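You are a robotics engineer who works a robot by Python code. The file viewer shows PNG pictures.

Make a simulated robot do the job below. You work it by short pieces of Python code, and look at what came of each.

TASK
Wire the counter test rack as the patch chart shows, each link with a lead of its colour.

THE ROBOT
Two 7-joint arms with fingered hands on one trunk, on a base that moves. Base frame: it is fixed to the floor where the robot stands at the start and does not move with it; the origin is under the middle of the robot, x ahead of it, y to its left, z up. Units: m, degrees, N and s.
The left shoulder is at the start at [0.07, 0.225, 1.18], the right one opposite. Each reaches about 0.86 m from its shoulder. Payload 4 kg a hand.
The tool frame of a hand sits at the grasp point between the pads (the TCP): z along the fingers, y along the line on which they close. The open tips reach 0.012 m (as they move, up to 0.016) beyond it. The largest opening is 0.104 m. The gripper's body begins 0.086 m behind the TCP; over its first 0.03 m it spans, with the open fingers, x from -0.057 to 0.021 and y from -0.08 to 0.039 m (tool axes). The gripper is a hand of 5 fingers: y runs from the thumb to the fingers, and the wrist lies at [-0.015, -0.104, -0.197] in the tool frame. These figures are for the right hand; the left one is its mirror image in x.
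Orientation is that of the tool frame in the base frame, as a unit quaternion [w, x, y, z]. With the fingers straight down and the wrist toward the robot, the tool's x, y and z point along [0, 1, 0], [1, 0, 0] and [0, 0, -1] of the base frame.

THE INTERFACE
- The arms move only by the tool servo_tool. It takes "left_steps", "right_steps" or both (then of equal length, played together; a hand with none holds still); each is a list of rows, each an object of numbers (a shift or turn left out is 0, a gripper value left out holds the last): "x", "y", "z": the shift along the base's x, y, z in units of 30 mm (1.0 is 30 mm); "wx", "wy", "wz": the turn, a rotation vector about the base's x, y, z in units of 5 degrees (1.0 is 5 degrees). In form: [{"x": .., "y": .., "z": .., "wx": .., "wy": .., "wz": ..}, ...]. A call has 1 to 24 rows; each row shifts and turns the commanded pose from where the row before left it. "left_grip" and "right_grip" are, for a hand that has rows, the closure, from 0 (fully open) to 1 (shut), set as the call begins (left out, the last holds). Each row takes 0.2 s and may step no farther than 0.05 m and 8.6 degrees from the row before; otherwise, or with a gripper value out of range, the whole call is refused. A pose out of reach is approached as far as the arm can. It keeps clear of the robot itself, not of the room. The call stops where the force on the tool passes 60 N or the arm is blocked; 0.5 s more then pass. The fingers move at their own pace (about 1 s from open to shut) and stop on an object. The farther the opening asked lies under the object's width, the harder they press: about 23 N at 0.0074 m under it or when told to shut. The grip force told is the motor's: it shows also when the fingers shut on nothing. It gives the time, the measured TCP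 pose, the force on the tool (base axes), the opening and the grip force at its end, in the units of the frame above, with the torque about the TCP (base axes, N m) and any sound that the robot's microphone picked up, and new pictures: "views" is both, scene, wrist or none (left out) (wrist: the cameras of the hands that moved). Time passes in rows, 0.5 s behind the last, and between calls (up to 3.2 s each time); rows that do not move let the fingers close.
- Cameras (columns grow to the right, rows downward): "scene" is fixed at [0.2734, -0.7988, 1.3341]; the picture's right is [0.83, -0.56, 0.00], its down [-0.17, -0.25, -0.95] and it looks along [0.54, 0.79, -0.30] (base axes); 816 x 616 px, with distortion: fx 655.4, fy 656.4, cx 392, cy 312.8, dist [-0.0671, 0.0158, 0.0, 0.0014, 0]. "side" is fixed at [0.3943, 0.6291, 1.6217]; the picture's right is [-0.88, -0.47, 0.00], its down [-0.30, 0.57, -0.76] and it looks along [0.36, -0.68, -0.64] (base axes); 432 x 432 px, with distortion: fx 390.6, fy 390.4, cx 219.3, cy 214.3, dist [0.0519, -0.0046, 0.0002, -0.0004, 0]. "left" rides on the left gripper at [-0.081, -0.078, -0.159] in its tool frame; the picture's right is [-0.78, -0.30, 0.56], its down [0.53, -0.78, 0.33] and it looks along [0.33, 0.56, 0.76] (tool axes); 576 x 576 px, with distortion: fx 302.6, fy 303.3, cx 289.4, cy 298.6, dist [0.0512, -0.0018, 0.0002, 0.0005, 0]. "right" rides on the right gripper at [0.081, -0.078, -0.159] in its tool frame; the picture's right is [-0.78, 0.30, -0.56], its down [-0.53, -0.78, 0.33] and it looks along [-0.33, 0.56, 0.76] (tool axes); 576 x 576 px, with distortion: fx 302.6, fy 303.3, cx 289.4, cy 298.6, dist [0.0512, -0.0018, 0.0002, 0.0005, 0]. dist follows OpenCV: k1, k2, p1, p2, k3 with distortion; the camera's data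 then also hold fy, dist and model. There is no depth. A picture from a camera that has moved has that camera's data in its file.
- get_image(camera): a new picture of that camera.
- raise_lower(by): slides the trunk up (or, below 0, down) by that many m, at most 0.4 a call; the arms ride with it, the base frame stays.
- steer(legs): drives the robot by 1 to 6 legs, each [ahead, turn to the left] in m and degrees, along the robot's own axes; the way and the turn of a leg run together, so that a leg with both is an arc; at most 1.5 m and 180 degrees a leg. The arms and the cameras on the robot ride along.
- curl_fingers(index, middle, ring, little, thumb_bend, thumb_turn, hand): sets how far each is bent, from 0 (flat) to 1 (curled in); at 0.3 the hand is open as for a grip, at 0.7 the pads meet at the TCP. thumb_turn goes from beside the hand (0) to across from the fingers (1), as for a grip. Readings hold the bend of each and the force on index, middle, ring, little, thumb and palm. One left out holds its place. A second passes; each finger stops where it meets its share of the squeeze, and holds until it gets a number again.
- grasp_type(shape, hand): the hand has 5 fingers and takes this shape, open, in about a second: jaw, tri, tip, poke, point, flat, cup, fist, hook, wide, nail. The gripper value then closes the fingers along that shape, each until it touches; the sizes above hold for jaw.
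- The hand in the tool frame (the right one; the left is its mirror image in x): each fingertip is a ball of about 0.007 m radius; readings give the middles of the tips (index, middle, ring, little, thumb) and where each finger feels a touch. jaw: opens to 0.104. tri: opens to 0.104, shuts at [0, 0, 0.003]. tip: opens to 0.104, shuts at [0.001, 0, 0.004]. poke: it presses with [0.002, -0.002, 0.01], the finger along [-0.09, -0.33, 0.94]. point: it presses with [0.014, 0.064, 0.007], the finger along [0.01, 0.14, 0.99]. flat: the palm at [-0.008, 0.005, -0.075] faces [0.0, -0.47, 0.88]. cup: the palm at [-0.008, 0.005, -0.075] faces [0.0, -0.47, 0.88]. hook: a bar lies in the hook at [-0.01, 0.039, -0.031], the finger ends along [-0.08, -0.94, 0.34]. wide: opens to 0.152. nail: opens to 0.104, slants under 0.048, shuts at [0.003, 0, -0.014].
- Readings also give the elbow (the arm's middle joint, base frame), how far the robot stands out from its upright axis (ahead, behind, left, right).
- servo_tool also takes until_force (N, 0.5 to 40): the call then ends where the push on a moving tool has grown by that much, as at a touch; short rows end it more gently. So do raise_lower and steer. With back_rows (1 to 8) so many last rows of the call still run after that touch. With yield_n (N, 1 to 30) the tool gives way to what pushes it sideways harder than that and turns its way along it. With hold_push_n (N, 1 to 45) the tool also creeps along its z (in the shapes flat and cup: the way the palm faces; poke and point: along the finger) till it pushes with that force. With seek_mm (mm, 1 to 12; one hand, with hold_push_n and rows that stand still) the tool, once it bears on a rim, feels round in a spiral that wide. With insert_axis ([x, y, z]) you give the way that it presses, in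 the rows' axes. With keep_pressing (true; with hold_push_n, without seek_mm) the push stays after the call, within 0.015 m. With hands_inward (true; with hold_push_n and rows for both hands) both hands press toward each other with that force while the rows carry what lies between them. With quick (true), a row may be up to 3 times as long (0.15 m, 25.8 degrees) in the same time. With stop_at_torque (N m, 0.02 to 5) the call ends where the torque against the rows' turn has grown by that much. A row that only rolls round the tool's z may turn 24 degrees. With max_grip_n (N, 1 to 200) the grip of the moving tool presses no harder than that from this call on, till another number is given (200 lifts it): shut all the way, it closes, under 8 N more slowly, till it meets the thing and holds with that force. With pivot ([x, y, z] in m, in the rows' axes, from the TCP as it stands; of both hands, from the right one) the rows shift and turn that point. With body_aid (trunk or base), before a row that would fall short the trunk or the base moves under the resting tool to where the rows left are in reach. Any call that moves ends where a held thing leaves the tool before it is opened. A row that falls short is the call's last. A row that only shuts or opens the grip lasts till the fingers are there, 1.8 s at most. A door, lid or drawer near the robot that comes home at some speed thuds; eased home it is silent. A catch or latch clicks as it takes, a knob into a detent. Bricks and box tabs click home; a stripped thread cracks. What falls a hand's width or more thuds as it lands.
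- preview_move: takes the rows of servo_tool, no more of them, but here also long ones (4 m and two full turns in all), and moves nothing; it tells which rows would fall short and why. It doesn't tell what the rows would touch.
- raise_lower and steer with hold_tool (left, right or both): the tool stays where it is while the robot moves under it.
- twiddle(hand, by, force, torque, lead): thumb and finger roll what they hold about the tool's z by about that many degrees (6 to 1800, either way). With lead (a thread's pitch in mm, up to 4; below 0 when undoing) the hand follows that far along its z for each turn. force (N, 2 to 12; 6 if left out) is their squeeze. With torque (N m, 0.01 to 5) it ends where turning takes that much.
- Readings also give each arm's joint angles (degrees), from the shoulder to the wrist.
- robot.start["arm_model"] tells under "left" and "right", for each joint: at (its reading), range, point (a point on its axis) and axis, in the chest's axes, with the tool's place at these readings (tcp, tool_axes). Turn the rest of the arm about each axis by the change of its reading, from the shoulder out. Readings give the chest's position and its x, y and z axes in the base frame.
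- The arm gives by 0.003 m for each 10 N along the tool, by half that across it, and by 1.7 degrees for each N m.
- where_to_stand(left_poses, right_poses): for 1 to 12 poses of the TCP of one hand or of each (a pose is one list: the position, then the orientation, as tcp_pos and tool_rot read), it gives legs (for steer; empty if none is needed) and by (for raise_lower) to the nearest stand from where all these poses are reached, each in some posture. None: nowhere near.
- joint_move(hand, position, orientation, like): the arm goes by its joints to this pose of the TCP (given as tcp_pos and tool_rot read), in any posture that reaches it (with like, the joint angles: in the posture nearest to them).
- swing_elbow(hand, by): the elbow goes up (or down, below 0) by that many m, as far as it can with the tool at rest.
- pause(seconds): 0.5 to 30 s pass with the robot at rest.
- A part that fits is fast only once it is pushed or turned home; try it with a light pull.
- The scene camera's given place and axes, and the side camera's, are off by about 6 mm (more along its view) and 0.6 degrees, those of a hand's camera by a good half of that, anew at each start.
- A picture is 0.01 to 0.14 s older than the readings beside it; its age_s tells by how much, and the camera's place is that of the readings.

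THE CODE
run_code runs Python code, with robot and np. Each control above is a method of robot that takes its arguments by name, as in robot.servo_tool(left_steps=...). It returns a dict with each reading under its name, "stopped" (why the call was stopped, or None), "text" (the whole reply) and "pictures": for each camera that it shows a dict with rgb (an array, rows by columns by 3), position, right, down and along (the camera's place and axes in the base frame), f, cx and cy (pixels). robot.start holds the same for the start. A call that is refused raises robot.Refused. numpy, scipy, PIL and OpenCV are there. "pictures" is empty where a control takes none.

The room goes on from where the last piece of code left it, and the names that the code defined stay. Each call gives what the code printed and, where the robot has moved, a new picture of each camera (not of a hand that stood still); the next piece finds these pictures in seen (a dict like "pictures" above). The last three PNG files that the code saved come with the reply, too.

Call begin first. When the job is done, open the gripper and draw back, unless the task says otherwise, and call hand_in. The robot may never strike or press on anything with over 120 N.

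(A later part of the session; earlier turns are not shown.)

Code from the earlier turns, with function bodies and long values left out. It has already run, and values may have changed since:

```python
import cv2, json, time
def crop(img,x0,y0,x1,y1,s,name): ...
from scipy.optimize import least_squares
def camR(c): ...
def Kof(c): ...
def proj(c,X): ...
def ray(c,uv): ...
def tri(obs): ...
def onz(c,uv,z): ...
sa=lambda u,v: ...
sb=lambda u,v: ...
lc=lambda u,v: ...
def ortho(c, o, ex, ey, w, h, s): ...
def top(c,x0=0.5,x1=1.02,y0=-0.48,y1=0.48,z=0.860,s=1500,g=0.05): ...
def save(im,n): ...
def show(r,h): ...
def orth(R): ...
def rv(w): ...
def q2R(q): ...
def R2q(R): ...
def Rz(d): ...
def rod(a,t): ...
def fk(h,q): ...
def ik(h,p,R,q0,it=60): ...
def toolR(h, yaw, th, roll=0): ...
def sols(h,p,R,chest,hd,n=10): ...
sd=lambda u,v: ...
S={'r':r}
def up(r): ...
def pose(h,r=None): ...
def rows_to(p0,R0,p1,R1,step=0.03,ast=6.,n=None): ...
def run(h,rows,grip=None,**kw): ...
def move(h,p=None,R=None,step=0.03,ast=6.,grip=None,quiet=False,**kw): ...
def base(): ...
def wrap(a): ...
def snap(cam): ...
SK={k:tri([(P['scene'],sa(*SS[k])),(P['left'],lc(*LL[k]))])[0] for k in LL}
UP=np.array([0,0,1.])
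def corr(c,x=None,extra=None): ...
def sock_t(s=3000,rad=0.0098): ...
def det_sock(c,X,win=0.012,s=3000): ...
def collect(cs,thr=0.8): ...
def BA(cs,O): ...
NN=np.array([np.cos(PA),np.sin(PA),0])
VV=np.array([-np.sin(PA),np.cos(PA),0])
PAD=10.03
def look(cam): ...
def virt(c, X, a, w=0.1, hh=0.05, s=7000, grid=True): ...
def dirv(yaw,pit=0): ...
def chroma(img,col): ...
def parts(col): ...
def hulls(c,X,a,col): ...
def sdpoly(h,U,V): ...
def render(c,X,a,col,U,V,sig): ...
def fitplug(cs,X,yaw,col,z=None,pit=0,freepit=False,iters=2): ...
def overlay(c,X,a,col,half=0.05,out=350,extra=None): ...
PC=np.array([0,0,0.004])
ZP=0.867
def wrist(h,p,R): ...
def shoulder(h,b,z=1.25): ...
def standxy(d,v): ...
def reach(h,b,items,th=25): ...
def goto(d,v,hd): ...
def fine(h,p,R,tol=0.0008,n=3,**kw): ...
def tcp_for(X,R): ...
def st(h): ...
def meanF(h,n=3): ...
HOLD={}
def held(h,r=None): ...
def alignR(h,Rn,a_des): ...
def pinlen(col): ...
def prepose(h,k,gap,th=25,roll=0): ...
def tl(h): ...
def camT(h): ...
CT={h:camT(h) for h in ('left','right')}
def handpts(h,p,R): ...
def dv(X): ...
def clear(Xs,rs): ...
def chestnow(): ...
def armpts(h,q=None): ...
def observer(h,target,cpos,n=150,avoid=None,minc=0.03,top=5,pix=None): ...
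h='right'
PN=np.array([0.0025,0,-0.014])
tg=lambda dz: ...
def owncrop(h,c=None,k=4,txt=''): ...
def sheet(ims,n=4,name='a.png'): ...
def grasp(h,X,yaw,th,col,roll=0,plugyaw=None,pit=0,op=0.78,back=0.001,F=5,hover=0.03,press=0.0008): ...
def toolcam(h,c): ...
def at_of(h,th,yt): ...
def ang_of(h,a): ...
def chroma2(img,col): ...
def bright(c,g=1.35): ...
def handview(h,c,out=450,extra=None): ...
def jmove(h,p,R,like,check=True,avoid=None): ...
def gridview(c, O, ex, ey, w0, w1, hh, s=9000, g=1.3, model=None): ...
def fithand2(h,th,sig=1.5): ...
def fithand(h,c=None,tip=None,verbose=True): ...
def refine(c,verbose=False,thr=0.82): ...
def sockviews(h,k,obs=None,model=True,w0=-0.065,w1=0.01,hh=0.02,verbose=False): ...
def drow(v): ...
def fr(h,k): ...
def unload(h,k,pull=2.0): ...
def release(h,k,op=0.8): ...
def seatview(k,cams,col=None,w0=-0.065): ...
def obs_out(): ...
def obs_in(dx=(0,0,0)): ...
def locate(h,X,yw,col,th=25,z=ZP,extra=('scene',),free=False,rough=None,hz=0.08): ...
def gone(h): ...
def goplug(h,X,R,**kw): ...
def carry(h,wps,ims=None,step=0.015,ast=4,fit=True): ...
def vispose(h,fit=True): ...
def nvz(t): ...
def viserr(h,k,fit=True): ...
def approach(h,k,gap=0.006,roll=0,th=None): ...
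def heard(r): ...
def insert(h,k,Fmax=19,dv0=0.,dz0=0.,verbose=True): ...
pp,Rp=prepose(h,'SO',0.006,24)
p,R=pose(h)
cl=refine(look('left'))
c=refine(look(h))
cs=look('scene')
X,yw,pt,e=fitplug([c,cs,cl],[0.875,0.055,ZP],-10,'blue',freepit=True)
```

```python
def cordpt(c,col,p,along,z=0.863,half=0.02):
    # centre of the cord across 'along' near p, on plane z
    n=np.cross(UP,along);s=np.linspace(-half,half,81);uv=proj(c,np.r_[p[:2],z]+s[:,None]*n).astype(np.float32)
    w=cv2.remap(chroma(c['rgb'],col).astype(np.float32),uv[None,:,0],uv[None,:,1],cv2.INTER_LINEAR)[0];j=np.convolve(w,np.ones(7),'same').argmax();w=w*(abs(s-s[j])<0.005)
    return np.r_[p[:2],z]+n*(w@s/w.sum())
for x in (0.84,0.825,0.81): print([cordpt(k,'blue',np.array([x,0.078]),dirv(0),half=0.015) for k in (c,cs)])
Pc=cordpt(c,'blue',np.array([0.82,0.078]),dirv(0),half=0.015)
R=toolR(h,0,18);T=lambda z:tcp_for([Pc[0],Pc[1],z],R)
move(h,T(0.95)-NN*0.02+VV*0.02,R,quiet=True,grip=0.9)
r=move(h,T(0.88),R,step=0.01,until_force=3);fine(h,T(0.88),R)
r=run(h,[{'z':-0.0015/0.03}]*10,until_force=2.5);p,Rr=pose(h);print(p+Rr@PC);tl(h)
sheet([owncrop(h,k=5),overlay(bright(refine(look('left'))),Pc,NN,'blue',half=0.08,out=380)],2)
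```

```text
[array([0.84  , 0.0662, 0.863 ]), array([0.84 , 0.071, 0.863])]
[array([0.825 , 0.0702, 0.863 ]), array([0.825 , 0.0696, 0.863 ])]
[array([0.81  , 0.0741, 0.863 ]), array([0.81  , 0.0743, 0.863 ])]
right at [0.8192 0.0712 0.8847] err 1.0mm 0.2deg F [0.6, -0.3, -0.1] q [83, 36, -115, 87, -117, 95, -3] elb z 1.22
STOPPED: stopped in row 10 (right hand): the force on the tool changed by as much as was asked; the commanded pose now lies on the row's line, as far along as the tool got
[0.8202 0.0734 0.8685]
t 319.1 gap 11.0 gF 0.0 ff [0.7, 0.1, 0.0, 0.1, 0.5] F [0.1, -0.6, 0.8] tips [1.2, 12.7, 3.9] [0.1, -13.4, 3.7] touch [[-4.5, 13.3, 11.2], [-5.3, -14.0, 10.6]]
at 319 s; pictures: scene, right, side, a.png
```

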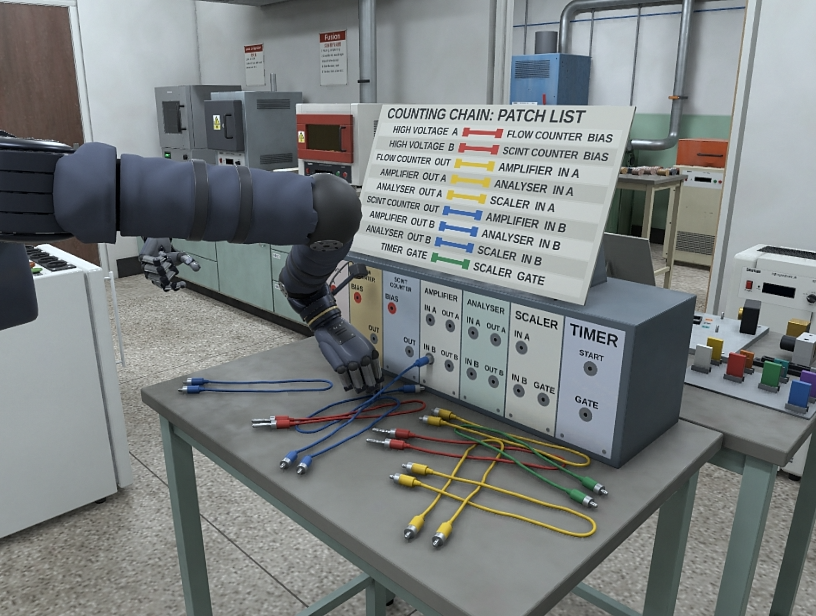

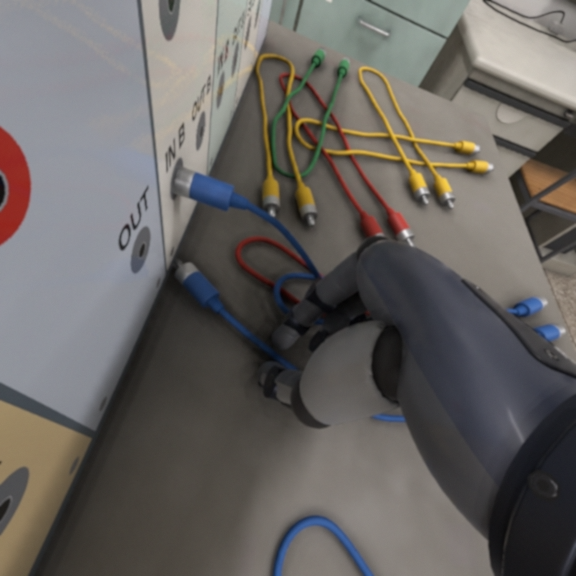

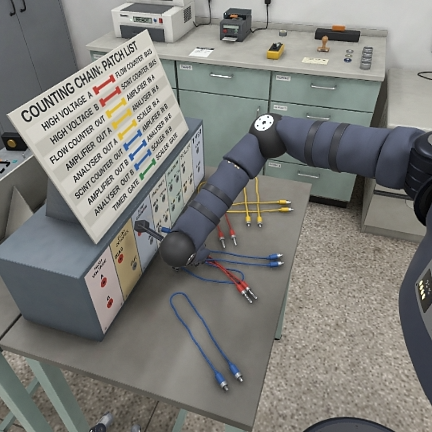

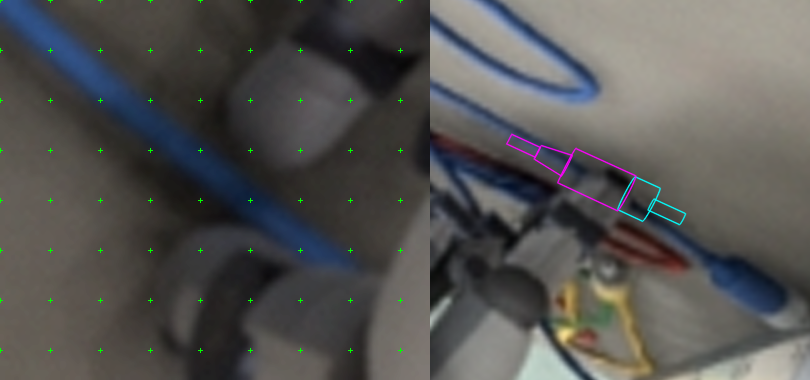

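```python
r=run(h,[{}]*3,grip=1.0,max_grip_n=5);tl(h)
p,R=pose(h);r=run(h,rows_to(p,R,p+[-0.018,0.075,0],Rz(15)@R,step=0.006),until_force=6);tl(h)
r=run(h,[{}]*2,grip=0.8);p,R=pose(h);move(h,p+UP*0.03,R,quiet=True,step=0.01)
R=toolR(h,20,28);move(h,tcp_for([0.75,0.15,0.96],R),R,quiet=True)
c=refine(look(h));cs=look('scene')
save(np.hstack([top(k,x0=0.6,x1=0.95,y0=-0.05,y1=0.3,s=1800,z=0.867) for k in (c,cs)]),'a.png')
```

```text
t 320.4 gap 0.4 gF 5.3 ff [0.0, 0.1, 0.0, 0.1, 0.0] F [-0.07, 0.2, 2.01] tips [2.1, 1.7, 3.5] [-0.3, -6.2, 4.2] touch ['--', '--']
t 324.2 gap 0.4 gF 4.8 ff [0.1, 0.0, 0.0, 0.0, 0.1] F [0.3, -0.7, 2.8] tips [3.2, 1.3, 2.9] [-0.7, -4.5, 3.9] touch ['--', '--']
at 329 s; pictures: scene, right, side, a.png
```

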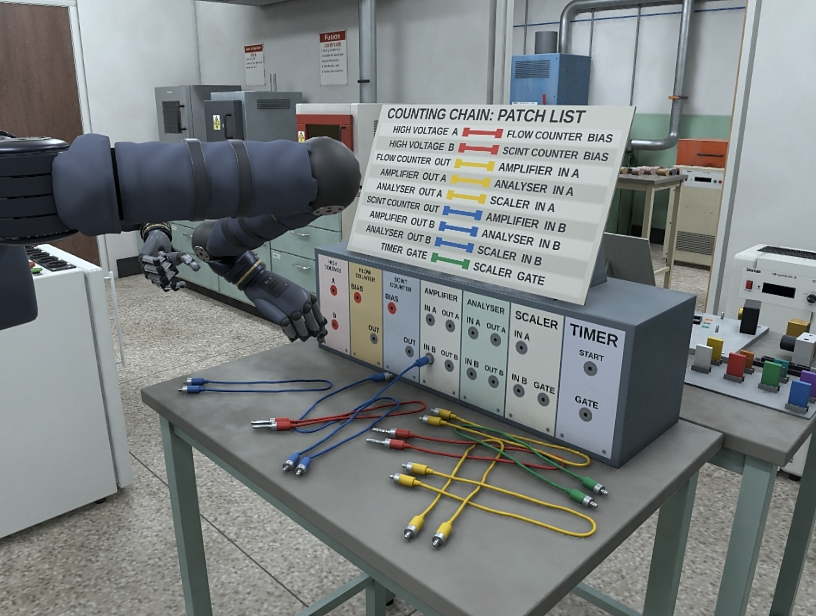

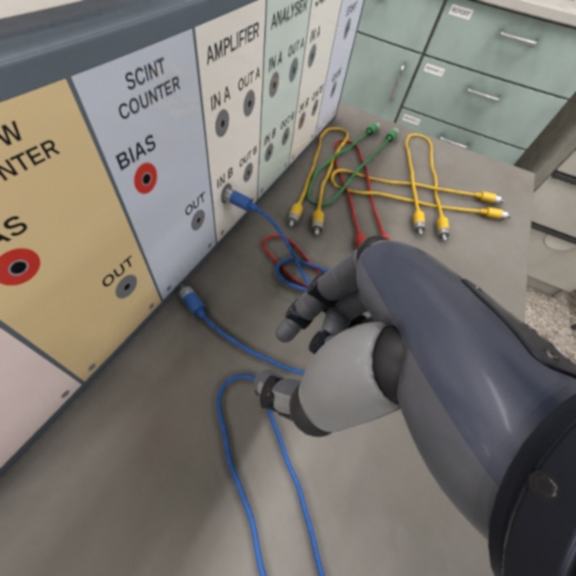

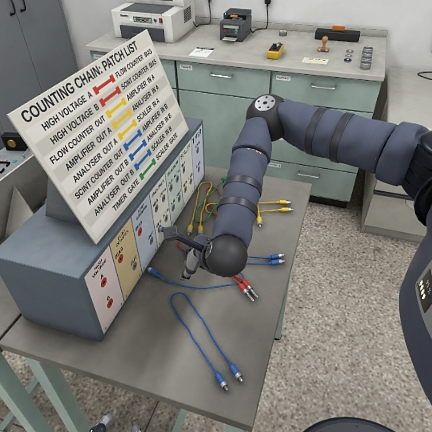

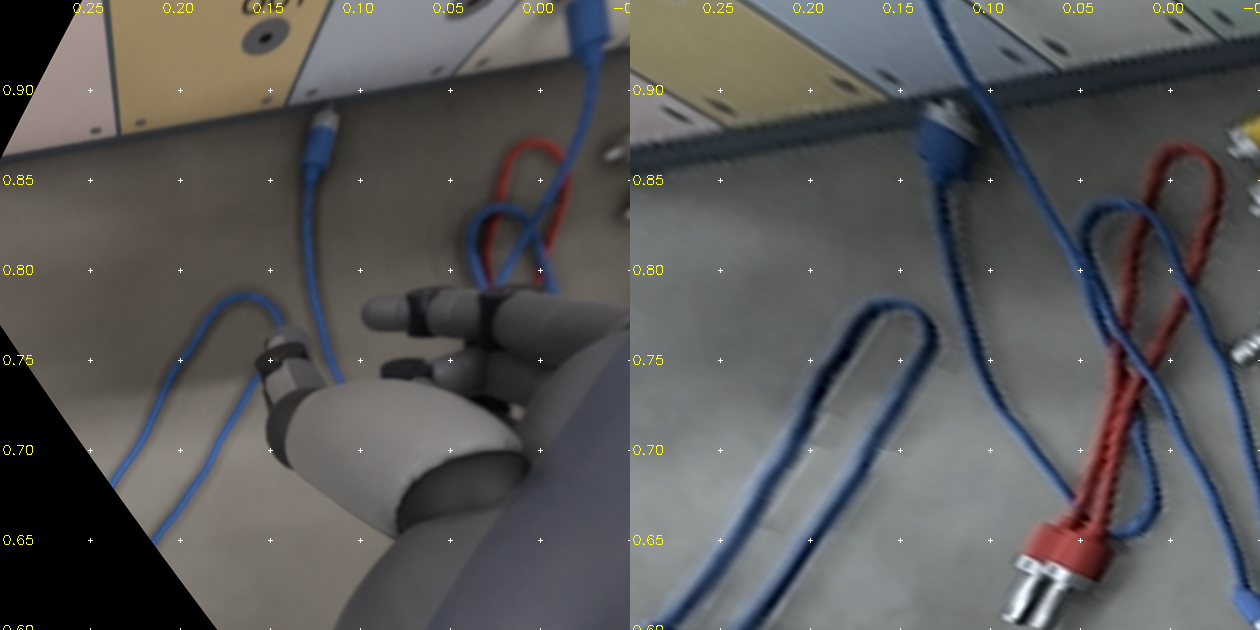

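```python
X,yw,pt,e=fitplug([c,cs],[0.867,0.123,ZP],-12,'blue',z=ZP);print(X,yw,e,dv(X));PB=(X,yw)
up(robot.grasp_type(shape='nail',hand=h));run(h,[{}]*2,grip=0.78)
for th in (26,30,34):
    R=toolR(h,60,th);T=lambda z:np.array([0.775,0.315,z])-R@PN
    move(h,T(0.92),R,quiet=True);move(h,T(0.885),R,quiet=True,step=0.01,until_force=3)
    r=run(h,[{'z':-0.002/0.03}]*12,until_force=2.5);r=run(h,[{'z':-0.0007/0.03},{},{}]);p,Rr=pose(h);print(th,'pinch z %.4f'%(p+Rr@PN)[2]);tl(h)
    if th==30: cl=refine(look('left'));im=overlay(bright(cl,1.1),p+Rr@PN,dirv(60),'blue',half=0.09,out=600)
    run(h,[{'z':0.3}]*2)
move(h,T(0.94),R,quiet=True);save(im,'a.png')
```

```text
[0.8659 0.1238 0.8671] -11.957499530363908 0.10888029034819305 (array([0.0253]), array([0.1447]))
STOPPED: stopped in row 10 (right hand): the force on the tool changed by as much as was asked; the commanded pose now lies on the row's line, as far along as the tool got
26 pinch z 0.8678
t 339.4 gap 22.7 gF 0.1 ff [0.2, 0.1, 0.0, 0.1, 2.2] F [-0.32, -0.41, 2.0] tips [2.7, 18.7, -14.1] [2.3, -19.3, -14.7] touch [[-2.8, 22.5, -7.6], [-2.5, -21.4, -7.1]]
STOPPED: stopped in row 10 (right hand): the force on the tool changed by as much as was asked; the commanded pose now lies on the row's line, as far along as the tool got
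30 pinch z 0.8675
t 346.2 gap 23.6 gF 0.1 ff [0.5, 0.0, 0.0, 0.0, 1.5] F [-0.32, -0.04, 2.39] tips [2.7, 18.7, -14.1] [3.1, -19.0, -15.1] touch [[-2.4, 21.2, -7.4], [-2.1, -21.3, -8.2]]
STOPPED: stopped in row 10 (right hand): the force on the tool changed by as much as was asked; the commanded pose now lies on the row's line, as far along as the tool got
34 pinch z 0.8684
t 353.0 gap 23.0 gF 0.1 ff [0.1, 0.0, 0.7, 0.3, 0.0] F [-0.1, -0.15, 0.44] tips [2.7, 18.7, -14.1] [3.3, -19.2, -14.6] touch ['--', [-34.4, 24.9, -28.9], [-49.8, 15.5, -39.4], '--']
at 355 s; pictures: scene, right, side, a.png
```

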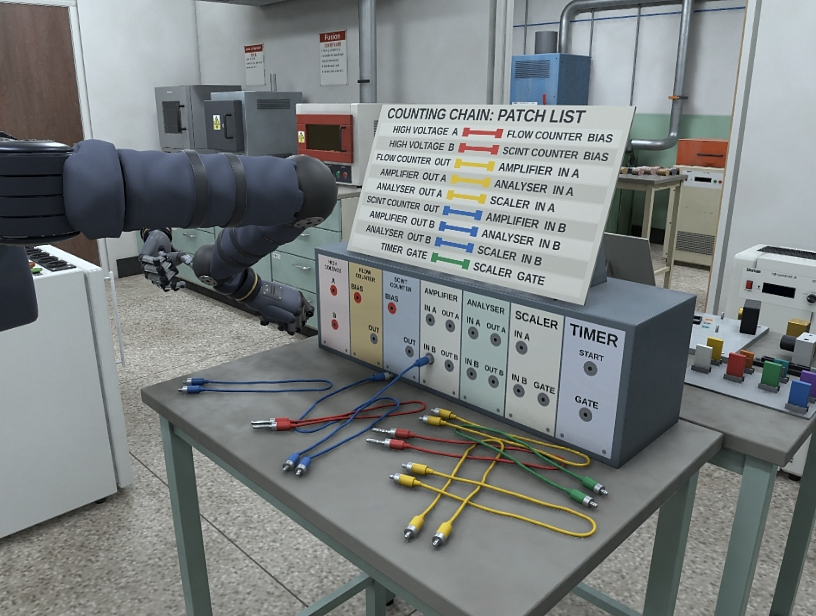

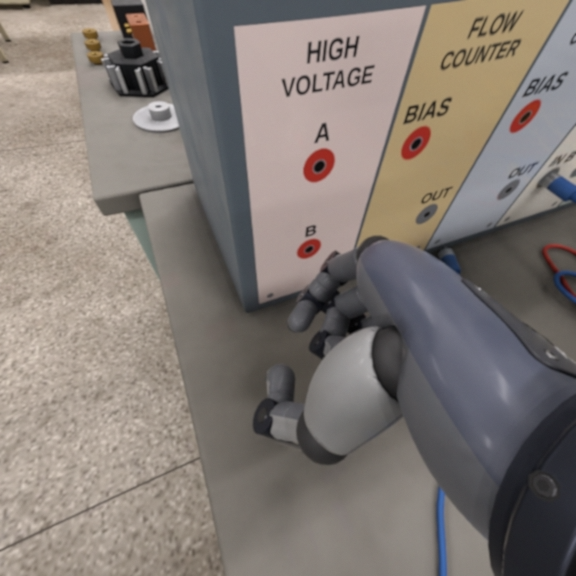

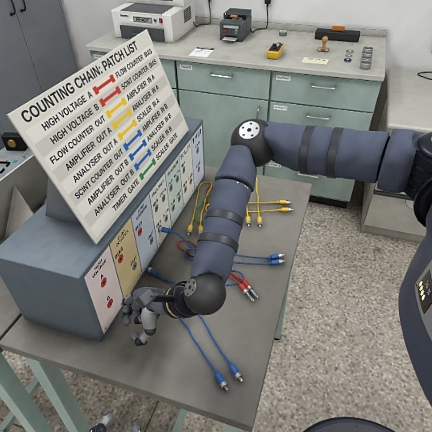

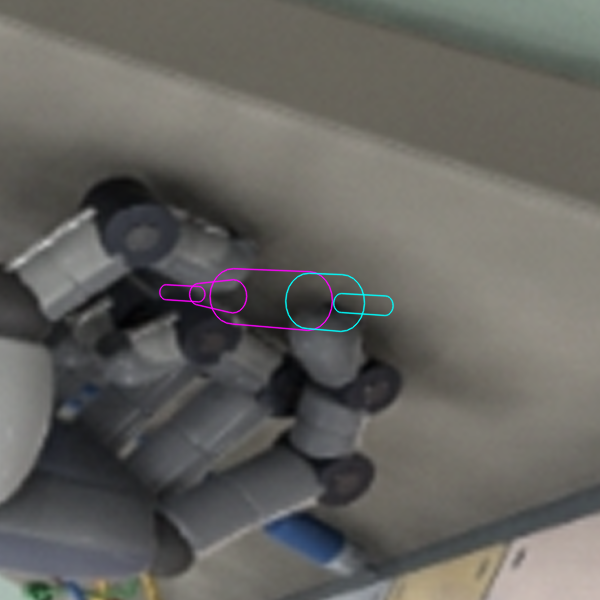

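```python
SHP={'left':'tip','right':'nail'}
PCS={'tip':lambda h:np.array([0,0,0.004]),'nail':lambda h:np.array([0.0028*(1 if h=='right' else -1),0,-0.0145])}
def shape(h,s,op=0.78):
    global PC
    if SHP[h]!=s:
        up(robot.grasp_type(shape=s,hand=h));run(h,[{}]*2,grip=op);SHP[h]=s
    PC=PCS[s](h)
def putdown(h,op=0.8,lift=0.035):
    X,a=held(h);n=int(np.clip((X[2]-0.862)/0.002,3,24))
    r=run(h,[{'z':-0.002/0.03}]*n,until_force=2.0);Xd,ad=held(h)
    run(h,[{}]*3,grip=op);run(h,[{'z':lift/4/0.03}]*4);HOLD.pop(h,None)
    return Xd,np.degrees(np.arctan2(ad[1],ad[0]))
shape(h,'tip');X,yw=PB
R=toolR(h,2,34);move(h,tcp_for(X+[-0.04,0,0.06],R),R,quiet=True)
ok=grasp(h,X,2,34,'blue',plugyaw=yw,op=0.76,back=0.001,F=6)
if ok:
    ok=carry(h,[(X+[-0.012,0.005,0.012],toolR(h,5,34)),([0.825,0.19,0.88],toolR(h,30,34)),([0.79,0.245,0.878],toolR(h,55,34))],step=0.01,fit=False)
if ok:
    Xd,yd=putdown(h);X,yw,pt,ims=locate(h,np.r_[Xd[:2],ZP],yd,'blue');sheet(ims)
```

```text
STOPPED: stopped in row 9 (right hand): the force on the tool changed by as much as was asked; the commanded pose now lies on the row's line, as far along as the tool got
pinch at [0.8622 0.1256 0.8691] aim [0.865  0.124  0.8671]
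t 367.0 gap 24.1 gF 0.2 ff [0.0, 0.0, 0.0, 0.0, 3.0] F [0.33, -0.03, 2.1] tips [1.1, 19.0, 4.0] [1.0, -20.2, 3.0] touch ['--', [-3.9, -21.8, 11.8]]
t 368.5 gap 11.1 gF 5.3 ff [5.6, 0.1, 0.0, 0.1, 5.6] F [-0.29, -0.09, 2.75] tips [0.6, 11.8, 4.8] [1.0, -11.2, 2.7] touch [[1.6, 8.5, 5.8], [-1.1, -7.7, 4.7]]
   at [0.855 0.128 0.879] F [0.9 0.  0.6] gF 3.0 gap 0.0108 q [77, 29, -111, 84, -135, 97, 5]
   at [0.825 0.189 0.879] F [ 0.   0.8 -0.9] gF 3.6 gap 0.0106 q [80, 31, -116, 96, -145, 88, -3]
   at [0.788 0.247 0.877] F [ 1.2 -0.1 -0.2] gF 2.7 gap 0.0106 q [82, 32, -121, 103, -157, 75, -12]
STOPPED: stopped in row 7 (right hand): the force on the tool changed by as much as was asked; the commanded pose now lies on the row's line, as far along as the tool got
plug [0.7899 0.2457 0.8669] yaw 53.9 pit 0.0 rms 0.09 d 0.079 v 0.278
at 378 s; pictures: scene, right, side, a.png
```

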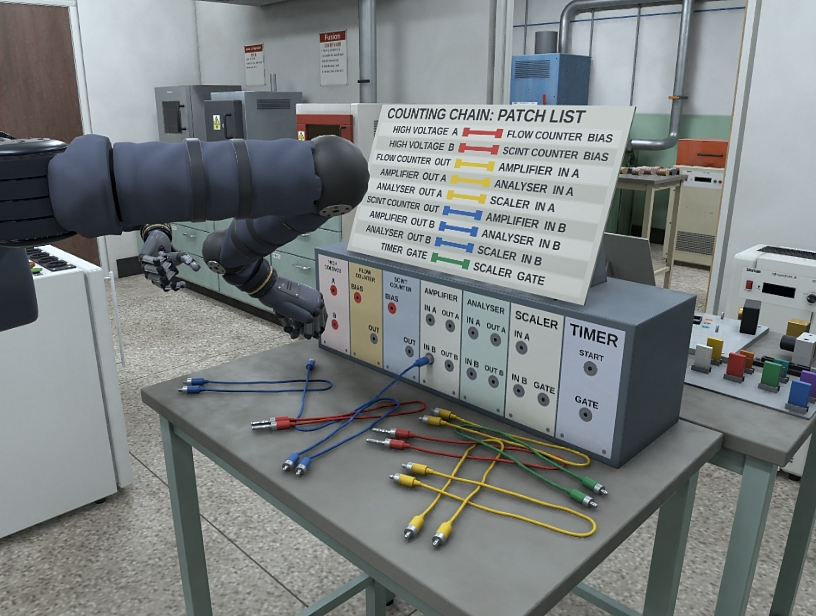

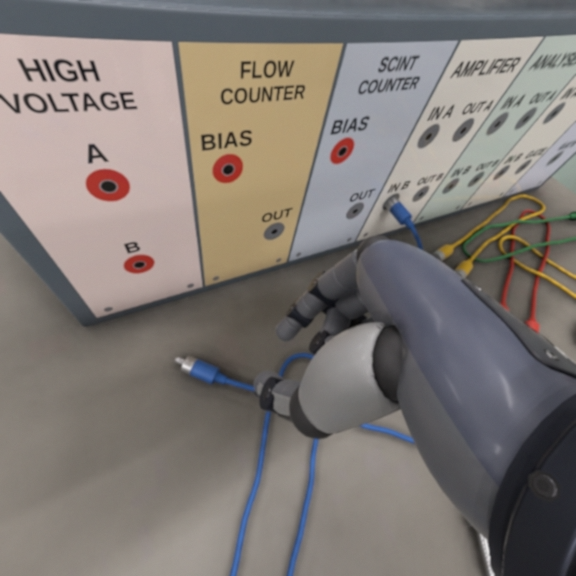

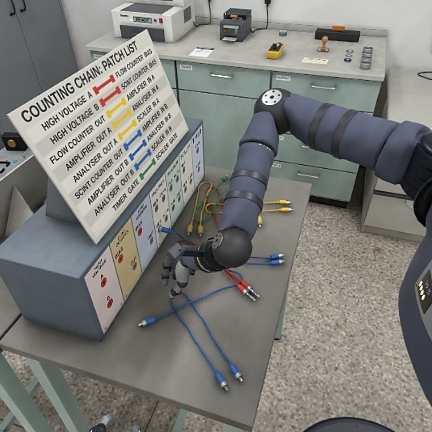

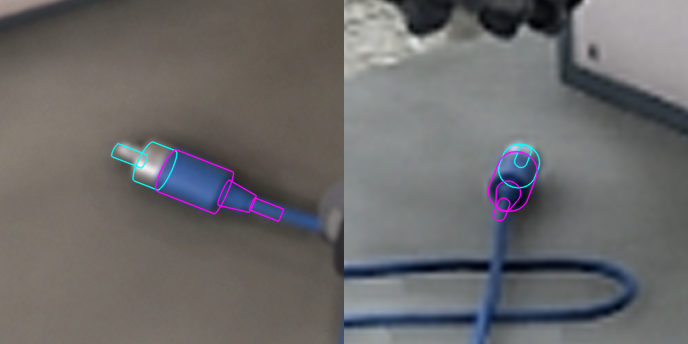

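```python
def fithand(h,c=None,tip=None,verbose=True):
    c=toolcam(h,c or snap(h));H=HOLD[h];col=H['col'];th0,yt0=ang_of(h,H['a']);x=np.r_[H['X']*1e3,th0,yt0];PC=PCS[SHP[h]](h)
    tips=np.array(S['r'][h+'_fingertips']);sg=1 if h=='right' else -1
    if 'off' not in H:
        n0=np.array([-H['a'][2]*sg,0,abs(H['a'][0])]);H['off']=float((H['X']-PC)@n0*1e3);H['th0']=th0
    ch=chroma2(c['rgb'],col);occ=np.zeros(ch.shape,np.uint8);tu=proj(c,PC+[0,-0.012,-0.0005])[0];ti=proj(c,PC+[0,0.011,0])[0]
    cv2.circle(occ,(int(round(tu[0]-2*sg)),int(round(tu[1]))),17,1,-1)
    if SHP[h]=='nail':
        poly=np.array([(300,395),(306,366),(320,344),(340,330),(350,420),(262,420)]);cv2.circle(occ,(int(round(ti[0]-1*sg)),int(round(ti[1]))),12,1,-1)
    else: poly=np.array([(272,362),(296,366),(303,358),(320,335),(340,335),(340,420),(262,420)])
    cv2.fillPoly(occ,[(poly if h=='right' else poly*[-1,1]+[579,-1]).astype(np.int32)],1)
    n=np.array([-np.sin(np.radians(H['th0']))*sg,0,np.cos(np.radians(H['th0']))]);a00=at_of(h,H['th0'],0)
    mk=lambda y:(PC+(n*H['off']+a00*y[0]+np.array([0,y[1],0]))/1e3,at_of(h,H['th0'],y[2]))
    y=np.array([(H['X']-PC)@a00*1e3,x[1],x[4]])
    for it in range(2):
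        X0,a0=mk(y);uv=proj(c,[X0-a0*0.017,X0+a0*0.012]);m=np.zeros(ch.shape,np.uint8)
        cv2.line(m,tuple(int(round(t)) for t in uv[0]),tuple(int(round(t)) for t in uv[1]),1,46 if it==0 else 34);V,U=np.nonzero((m>0)&(occ==0));t=ch[V,U];U=U.astype(float);V=V.astype(float)
        def f(y):
            X,a=mk(y);r=[render(c,X,a,col,U,V,1.0 if it==0 else 0.55)-t,[y[2]/8]]
            if tip is not None: r.append((proj(c,X+a*(pinlen(col)-0.002))[0]-tip)*2)
            return np.concatenate(r)
        s=least_squares(f,y,jac=lambda y:np.array([(f(y+d)-f(y-d))/0.2 for d in np.eye(3)*0.1]).T,loss='soft_l1',f_scale=0.4,max_nfev=15);y=s.x
    H['X'],H['a']=mk(y)
    if verbose: print('in hand: ahead %.1f y %.1f yt %.1f (th %.1f off %.1f) rms %.2f'%(*y,H['th0'],H['off'],np.sqrt((s.fun**2).mean())))
    return c
shape(h,'nail');TH=27
ok=grasp(h,X,yw,TH,'blue',back=0.0,F=6);ims=[owncrop(h,txt='closed')]
if ok:
    fithand(h)
    ok=carry(h,[(X+UP*0.015,toolR(h,yw,TH))],ims,step=0.006)
if ok:
    run(h,[{}]*3,grip=1.0,max_grip_n=200);tl(h)
    ok=carry(h,[([0.79,0.19,0.90],toolR(h,38,TH)),([0.805,0.13,0.92],toolR(h,20,TH)),(SK['SO']-NN*0.06+VV*0.005,toolR(h,PAD,TH))],ims,step=0.012)
if ok:
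    obs_in((-0.01,0.03,0));fithand(h);tl(h);sheet(sockviews(h,'SO','left',w0=-0.09,verbose=True),1,'b.png')
sheet(ims,5)
```

```text
STOPPED: stopped in row 9 (right hand): the force on the tool changed by as much as was asked; the commanded pose now lies on the row's line, as far along as the tool got
pinch at [0.79   0.2448 0.8689] aim [0.7899 0.2457 0.8669]
t 388.3 gap 23.5 gF 0.1 ff [0.1, 0.0, 0.0, 0.0, 2.6] F [0.08, -0.78, 2.66] tips [1.7, 19.0, -14.6] [2.2, -18.5, -14.7] touch ['--', [-1.5, -21.6, -6.6]]
t 389.8 gap 10.3 gF 3.1 ff [3.9, 0.0, 0.0, 0.1, 3.5] F [-0.04, -0.11, 2.05] tips [3.3, 10.8, -13.6] [3.2, -13.5, -16.5] touch [[1.7, 8.6, -12.4], [2.3, -7.5, -14.2]]
in hand: ahead -0.4 y -0.1 yt 0.5 (th 26.8 off 1.5) rms 0.08
in hand: ahead -0.3 y -0.5 yt 0.7 (th 26.8 off 1.5) rms 0.08
   at [0.788 0.245 0.881] F [ 0.8 -0.3  0.4] gF 3.2 gap 0.0103 q [81, 28, -120, 97, -148, 75, -19]
t 391.7 gap 7.9 gF 10.2 ff [8.2, 0.0, 0.1, 0.1, 8.5] F [-0.23, -0.15, -0.21] tips [4.8, 9.7, -13.9] [1.8, -13.0, -15.3] touch [[3.5, 5.8, -12.4], [2.2, -7.9, -14.6]]
in hand: ahead 0.3 y -1.1 yt -3.5 (th 26.8 off 1.5) rms 0.09
   at [0.79  0.191 0.899] F [ 0.   1.1 -1. ] gF 10.5 gap 0.0078 q [82, 32, -117, 100, -143, 86, -11]
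in hand: ahead 0.7 y -1.2 yt -3.2 (th 26.8 off 1.5) rms 0.13
   at [0.806 0.13  0.92 ] F [0.6 0.8 0.4] gF 10.6 gap 0.0078 q [82, 36, -113, 100, -135, 95, -4]
in hand: ahead 0.6 y -1.2 yt -3.1 (th 26.8 off 1.5) rms 0.19
   at [0.84  0.071 0.924] F [-0.2 -0.7 -0.3] gF 10.1 gap 0.0078 q [83, 42, -112, 94, -132, 94, -6]
in hand: ahead 1.2 y -1.5 yt -3.6 (th 26.8 off 1.5) rms 0.20
t 408.2 gap 7.5 gF 10.2 ff [9.6, 0.1, 0.1, 0.0, 9.5] F [-0.2, -0.7, -0.1] tips [4.8, 9.7, -13.9] [4.3, -13.1, -15.7] touch [[4.2, 5.9, -13.7], [4.7, -7.4, -14.1]]
refine right ['FO', 'SB', 'SO', 'AIA', 'AOA', 'AOB', 'NIA', 'NOA', 'NIB', 'NOB', 'CIA', 'CIB', 'CG', 'TG'] [ 0.1 -0.2 -0.4] [ 0.06 -0.01 -0.07] before 1.49 after 0.67
refine left ['FO', 'SB', 'SO', 'AIA', 'AOA', 'NIA', 'NOA', 'CIA'] [-0.6  0.4  0.4] [-0.05 -0.04 -0.07] before 1.66 after 0.22
model tip n,v,z mm [-31.7   7.2  -1.9] yaw 3.7 pitch -0.1
at 408 s; pictures: scene, right, left, side, b.png, a.png
```

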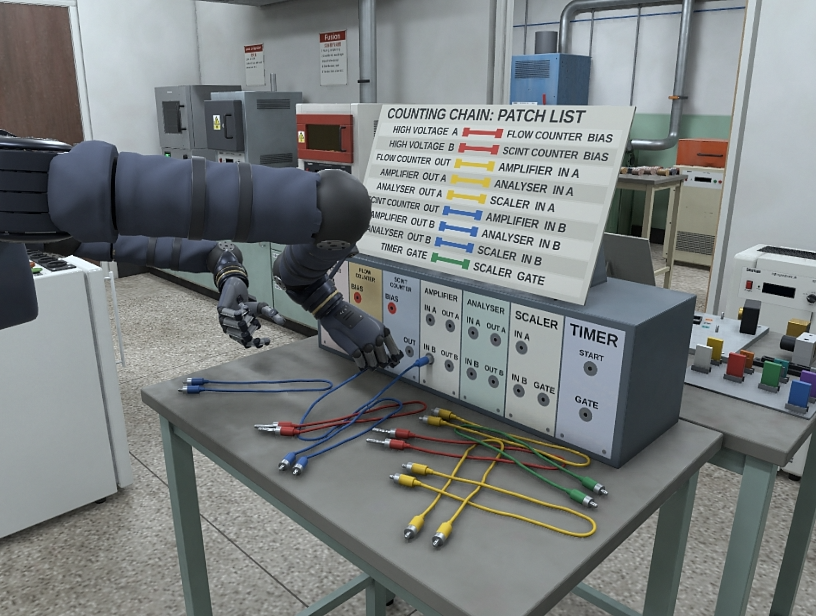

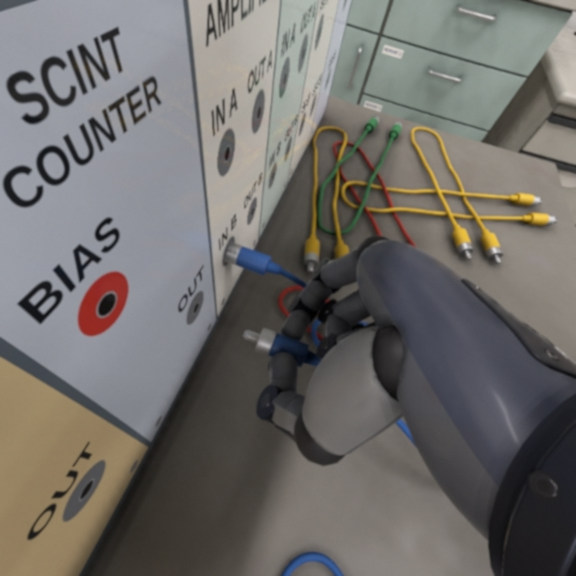

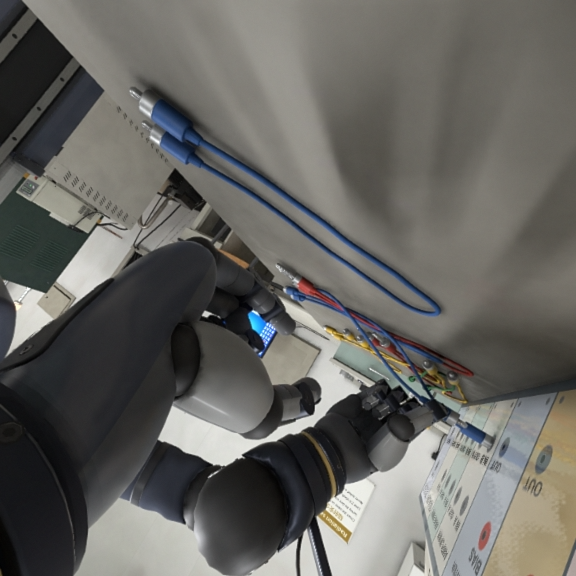

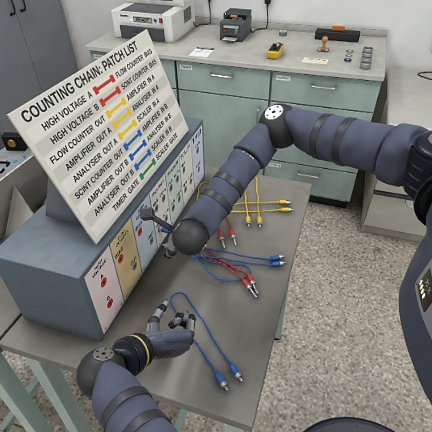

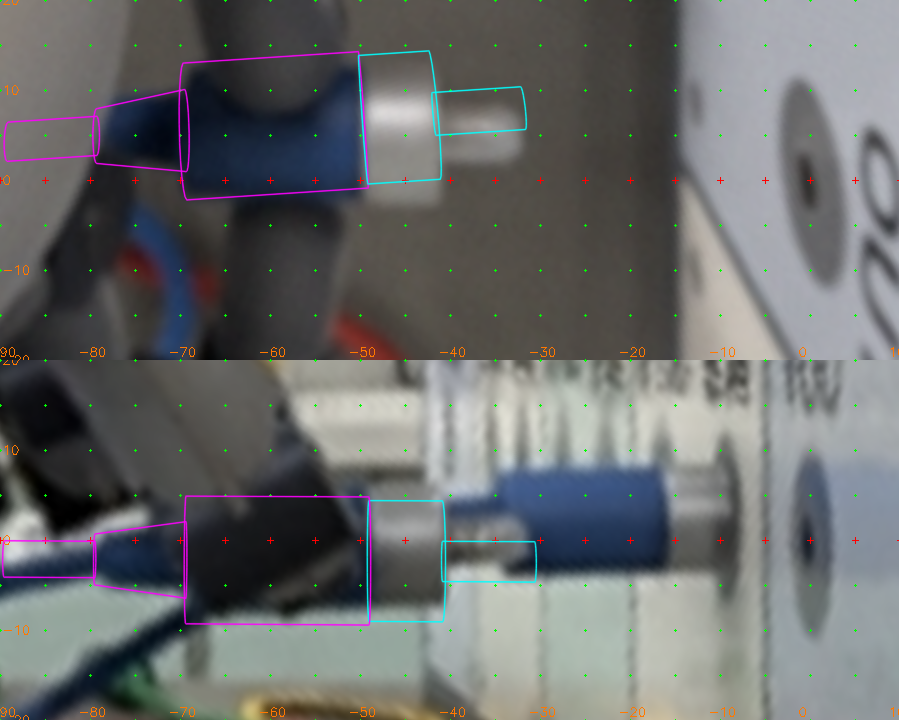

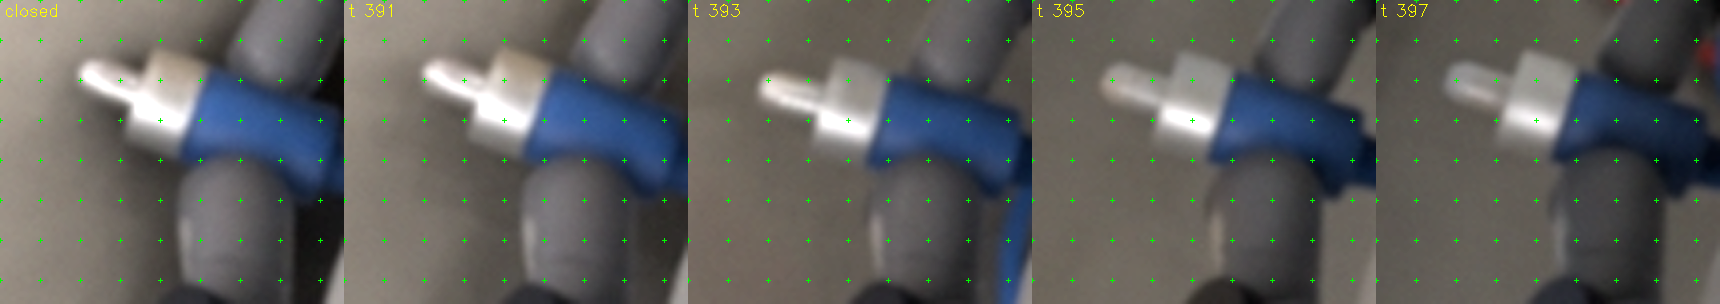

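```python
def tweak(h,dv=(0,0),dz=(0,0),dn=0.):
    # real minus model, mm, as seen in the grid views at the pin's tip and 15 mm behind the body's middle
    H=HOLD[h];p,R=pose(h);X=p+R@H['X'];a=R@H['a'];cam=p+R@CT[h][0];pts=[]
    for s,v,z in ((pinlen(H['col']),dv[0],dz[0]),(-0.015,dv[1],dz[1])):
        Y=X+a*s;k=((cam-Y)@VV)/(cam-Y)[2];pts.append(Y+(VV*(v+k*z)+UP*z+NN*dn)/1e3)
    a=pts[0]-pts[1];a/=np.linalg.norm(a);X=pts[1]+a*0.015;H['X']=R.T@(X-p);H['a']=R.T@a
    th,yt=ang_of(h,H['a']);sg=1 if h=='right' else -1;H['th0']=th;n=np.array([-np.sin(np.radians(th))*sg,0,np.cos(np.radians(th))]);H['off']=float((H['X']-PCS[SHP[h]](h))@n*1e3)
    print('now th %.1f yt %.1f off %.1f y %.1f'%(th,yt,H['off'],H['X'][1]*1e3))
def tipnow(h,k):
    X,a=held(h);return nvz(X+a*pinlen(HOLD[h]['col'])-SK[k]),nvz(X-SK[k])
def approach(h,k,gap=0.004,roll=0,thmin=26):
    th=HOLD[h].get('th0',ang_of(h,HOLD[h]['a'])[0])
    pp,Rp=prepose(h,k,gap,th,roll)
    if th<thmin:   # keep the camera off the chart: leave the plug pitched up a little
        tip=SK[k]-NN*gap;W=rv(-VV*np.radians(thmin-th));pp=tip+W@(pp-tip);Rp=W@Rp
    t,_=tipnow(h,k)
    for g in ([0.010,0] if t[0]<-gap-0.012 else [0]):
        p0,R0=pose(h);r=run(h,rows_to(p0,R0,pp-NN*g,Rp,0.006,3)+[{},{}],until_force=3)
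        if r['stopped']: tl(h);return False
    for i in range(3):
        t,_=tipnow(h,k);e=t-[-gap,0,0]
        if np.abs(e[1:]).max()<0.0007 and abs(e[0])<0.0015: break
        run(h,[drow(-0.8*(NN*e[0]+VV*e[1]+UP*e[2])),{},{}])
    return True
tweak(h,dv=(-3.0,-0.4),dz=(2.2,0.1),dn=0)
approach(h,'SO');tl(h);sheet(sockviews(h,'SO','left',verbose=True),2)
```

```text
now th 24.0 yt -1.4 off 0.7 y -0.6
t 412.1 gap 7.4 gF 10.4 ff [9.3, 0.1, 0.0, 0.0, 9.6] F [-0.4, 0.17, -0.14] tips [4.8, 9.7, -13.9] [4.2, -14.0, -14.7] touch [[5.5, 5.5, -12.9], [3.9, -7.8, -13.9]]
refine right ['FO', 'SB', 'AIA', 'AOA', 'AOB', 'NIA', 'NOA', 'NIB'] [0.  0.2 0.6] [ 0.29 -0.04 -0.02] before 3.15 after 0.89
refine left ['FO', 'SB', 'AIA', 'AOA', 'NIA', 'NOA', 'CIA'] [-2.1  2.7 -0.2] [-0.08 -0.01  0.  ] before 1.63 after 0.22
model tip n,v,z mm [-4.4  0.6  0.7] yaw -0.1 pitch 2.0
at 412 s; pictures: scene, right, side, a.png
```

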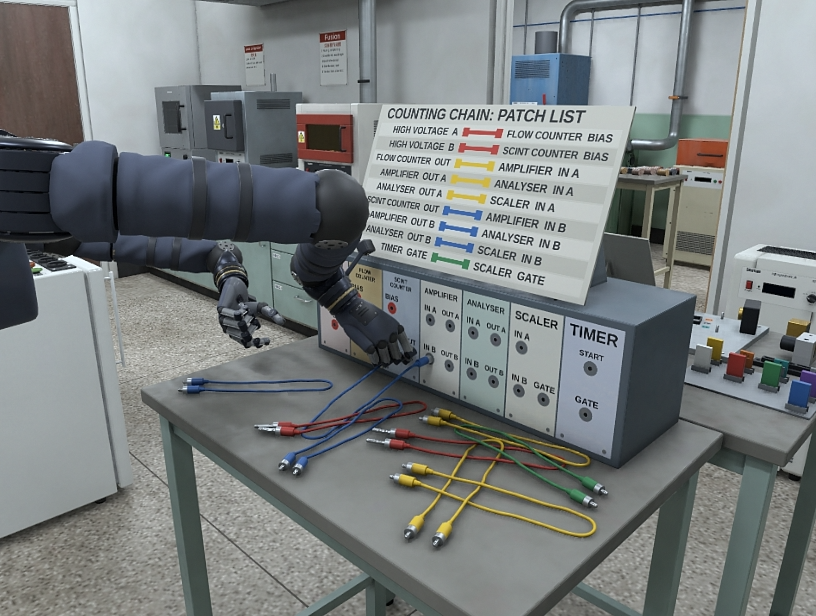

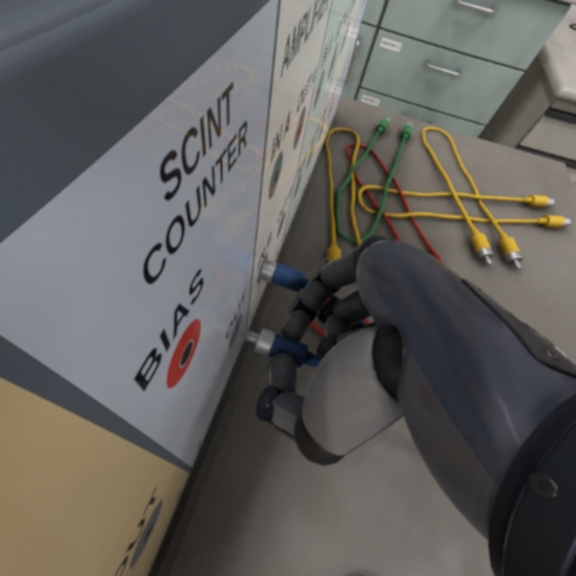

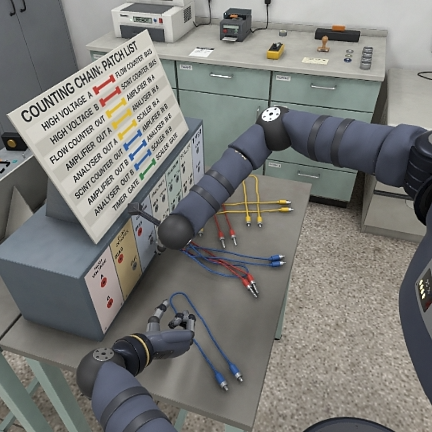

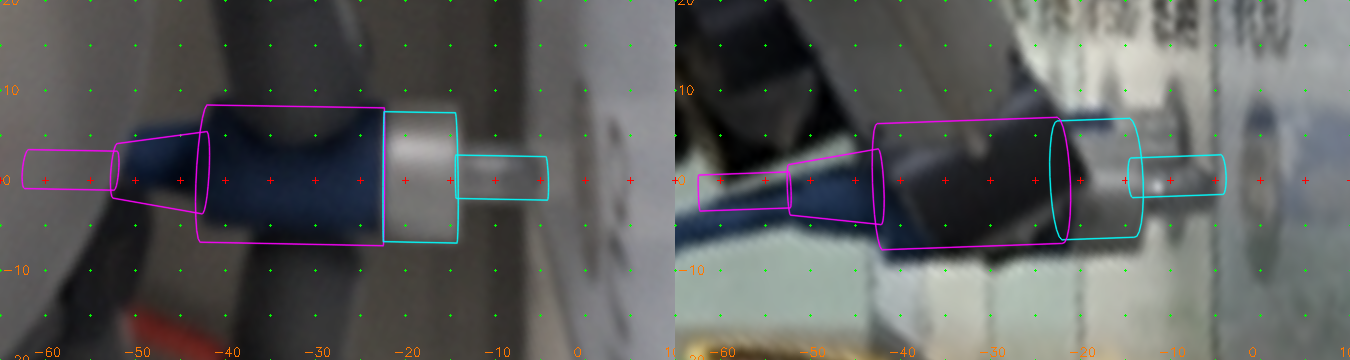

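```python
def Fnvz(h): return nvz(np.array(S['r'].get(h+'_mean force',S['r'][h+'_force'])))
def insert(h,k,Fmax=20,shift=(0,0),rimF=3.5):
    H=HOLD[h];L=pinlen(H['col'])-0.018;snapd=False;log=[];sh=np.array(shift)/1e3
    t,X=tipnow(h,k);ref=np.array([0.,0.])+sh;first=True;off=X[1:]-t[1:]
    for i in range(70):
        F=Fnvz(h);n=t[0];log.append('%.1f(%.1f,%.1f)/%.1f'%(*(t*1e3),-F[0]))
        if n<0.003:
            if -F[0]>rimF: print('rim?',np.round(F,1),' '.join(log));return False
            e=t[1:]-ref;d=NN*0.0014-(VV*e[0]+UP*e[1])*0.35
            if first: d+=(VV*sh[0]+UP*sh[1])*0.65;first=False
        else:
            e=X[1:]-ref-off*max(0,1-n/0.006);lat=-np.clip(e,-0.002,0.002)*0.3
            d=NN*(0.003 if (-F[0]<5 and n<L-0.006) else 0.002)+VV*lat[0]+UP*lat[1]
        if -F[0]>Fmax: print('force limit',np.round(F,1),' '.join(log));return False
        r=run(h,[drow(d),{},{},{}])
        if gone(h): print('LOST',' '.join(log));return False
        if r['stopped']: print(' '.join(log));return False
        t,X=tipnow(h,k)
        if any('snap' in s or 'click' in s for s in heard(r)): snapd=True;break
    for j in range(5):
        F=Fnvz(h);log.append('[%.1f/%.1f]'%(t[0]*1e3,-F[0]))
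        if j>0 and -F[0]>11 and t[0]>L: break
        if -F[0]>Fmax: break
        r=run(h,[drow(NN*0.0015),{},{},{}]);t,X=tipnow(h,k)
    print(' '.join(log));print('snap',snapd,'F',np.round(Fnvz(h),1));return snapd
print(tipnow(h,'SO'))
ok=insert(h,'SO');tl(h);sheet(sockviews(h,'SO','left'),2)
```

```text
(array([-0.0047, -0.0004,  0.0005]), array([-0.0327, -0.0003, -0.0005]))
   >> heard: snap
-4.7(-0.4,0.5)/0.4 -2.8(-1.1,-0.8)/0.1 -1.7(1.2,-1.8)/0.1 0.7(-1.1,0.9)/0.1 1.6(0.4,-0.3)/-0.2 2.0(0.1,1.4)/1.4 4.3(-1.2,-0.0)/2.4 4.8(-1.8,-0.0)/4.2 6.6(-1.4,-0.7)/5.9 7.0(-0.3,0.8)/9.0 7.8(0.7,0.8)/11.6 [12.0/9.3] [12.3/10.8] [12.5/12.8]
snap True F [-12.8  -2.2   0.3]
t 423.9 gap 6.6 gF 22.6 ff [23.0, 0.0, 0.0, 0.0, 20.5] F [-12.27, -4.39, 0.26] tips [4.6, 10.0, -14.9] [2.1, -12.0, -16.5] touch [[4.6, 6.1, -12.7], [2.7, -6.6, -12.9]]
model tip n,v,z mm [12.5 -0.8  1.5] yaw -0.1 pitch 1.9
at 424 s; pictures: scene, right, side, a.png
```

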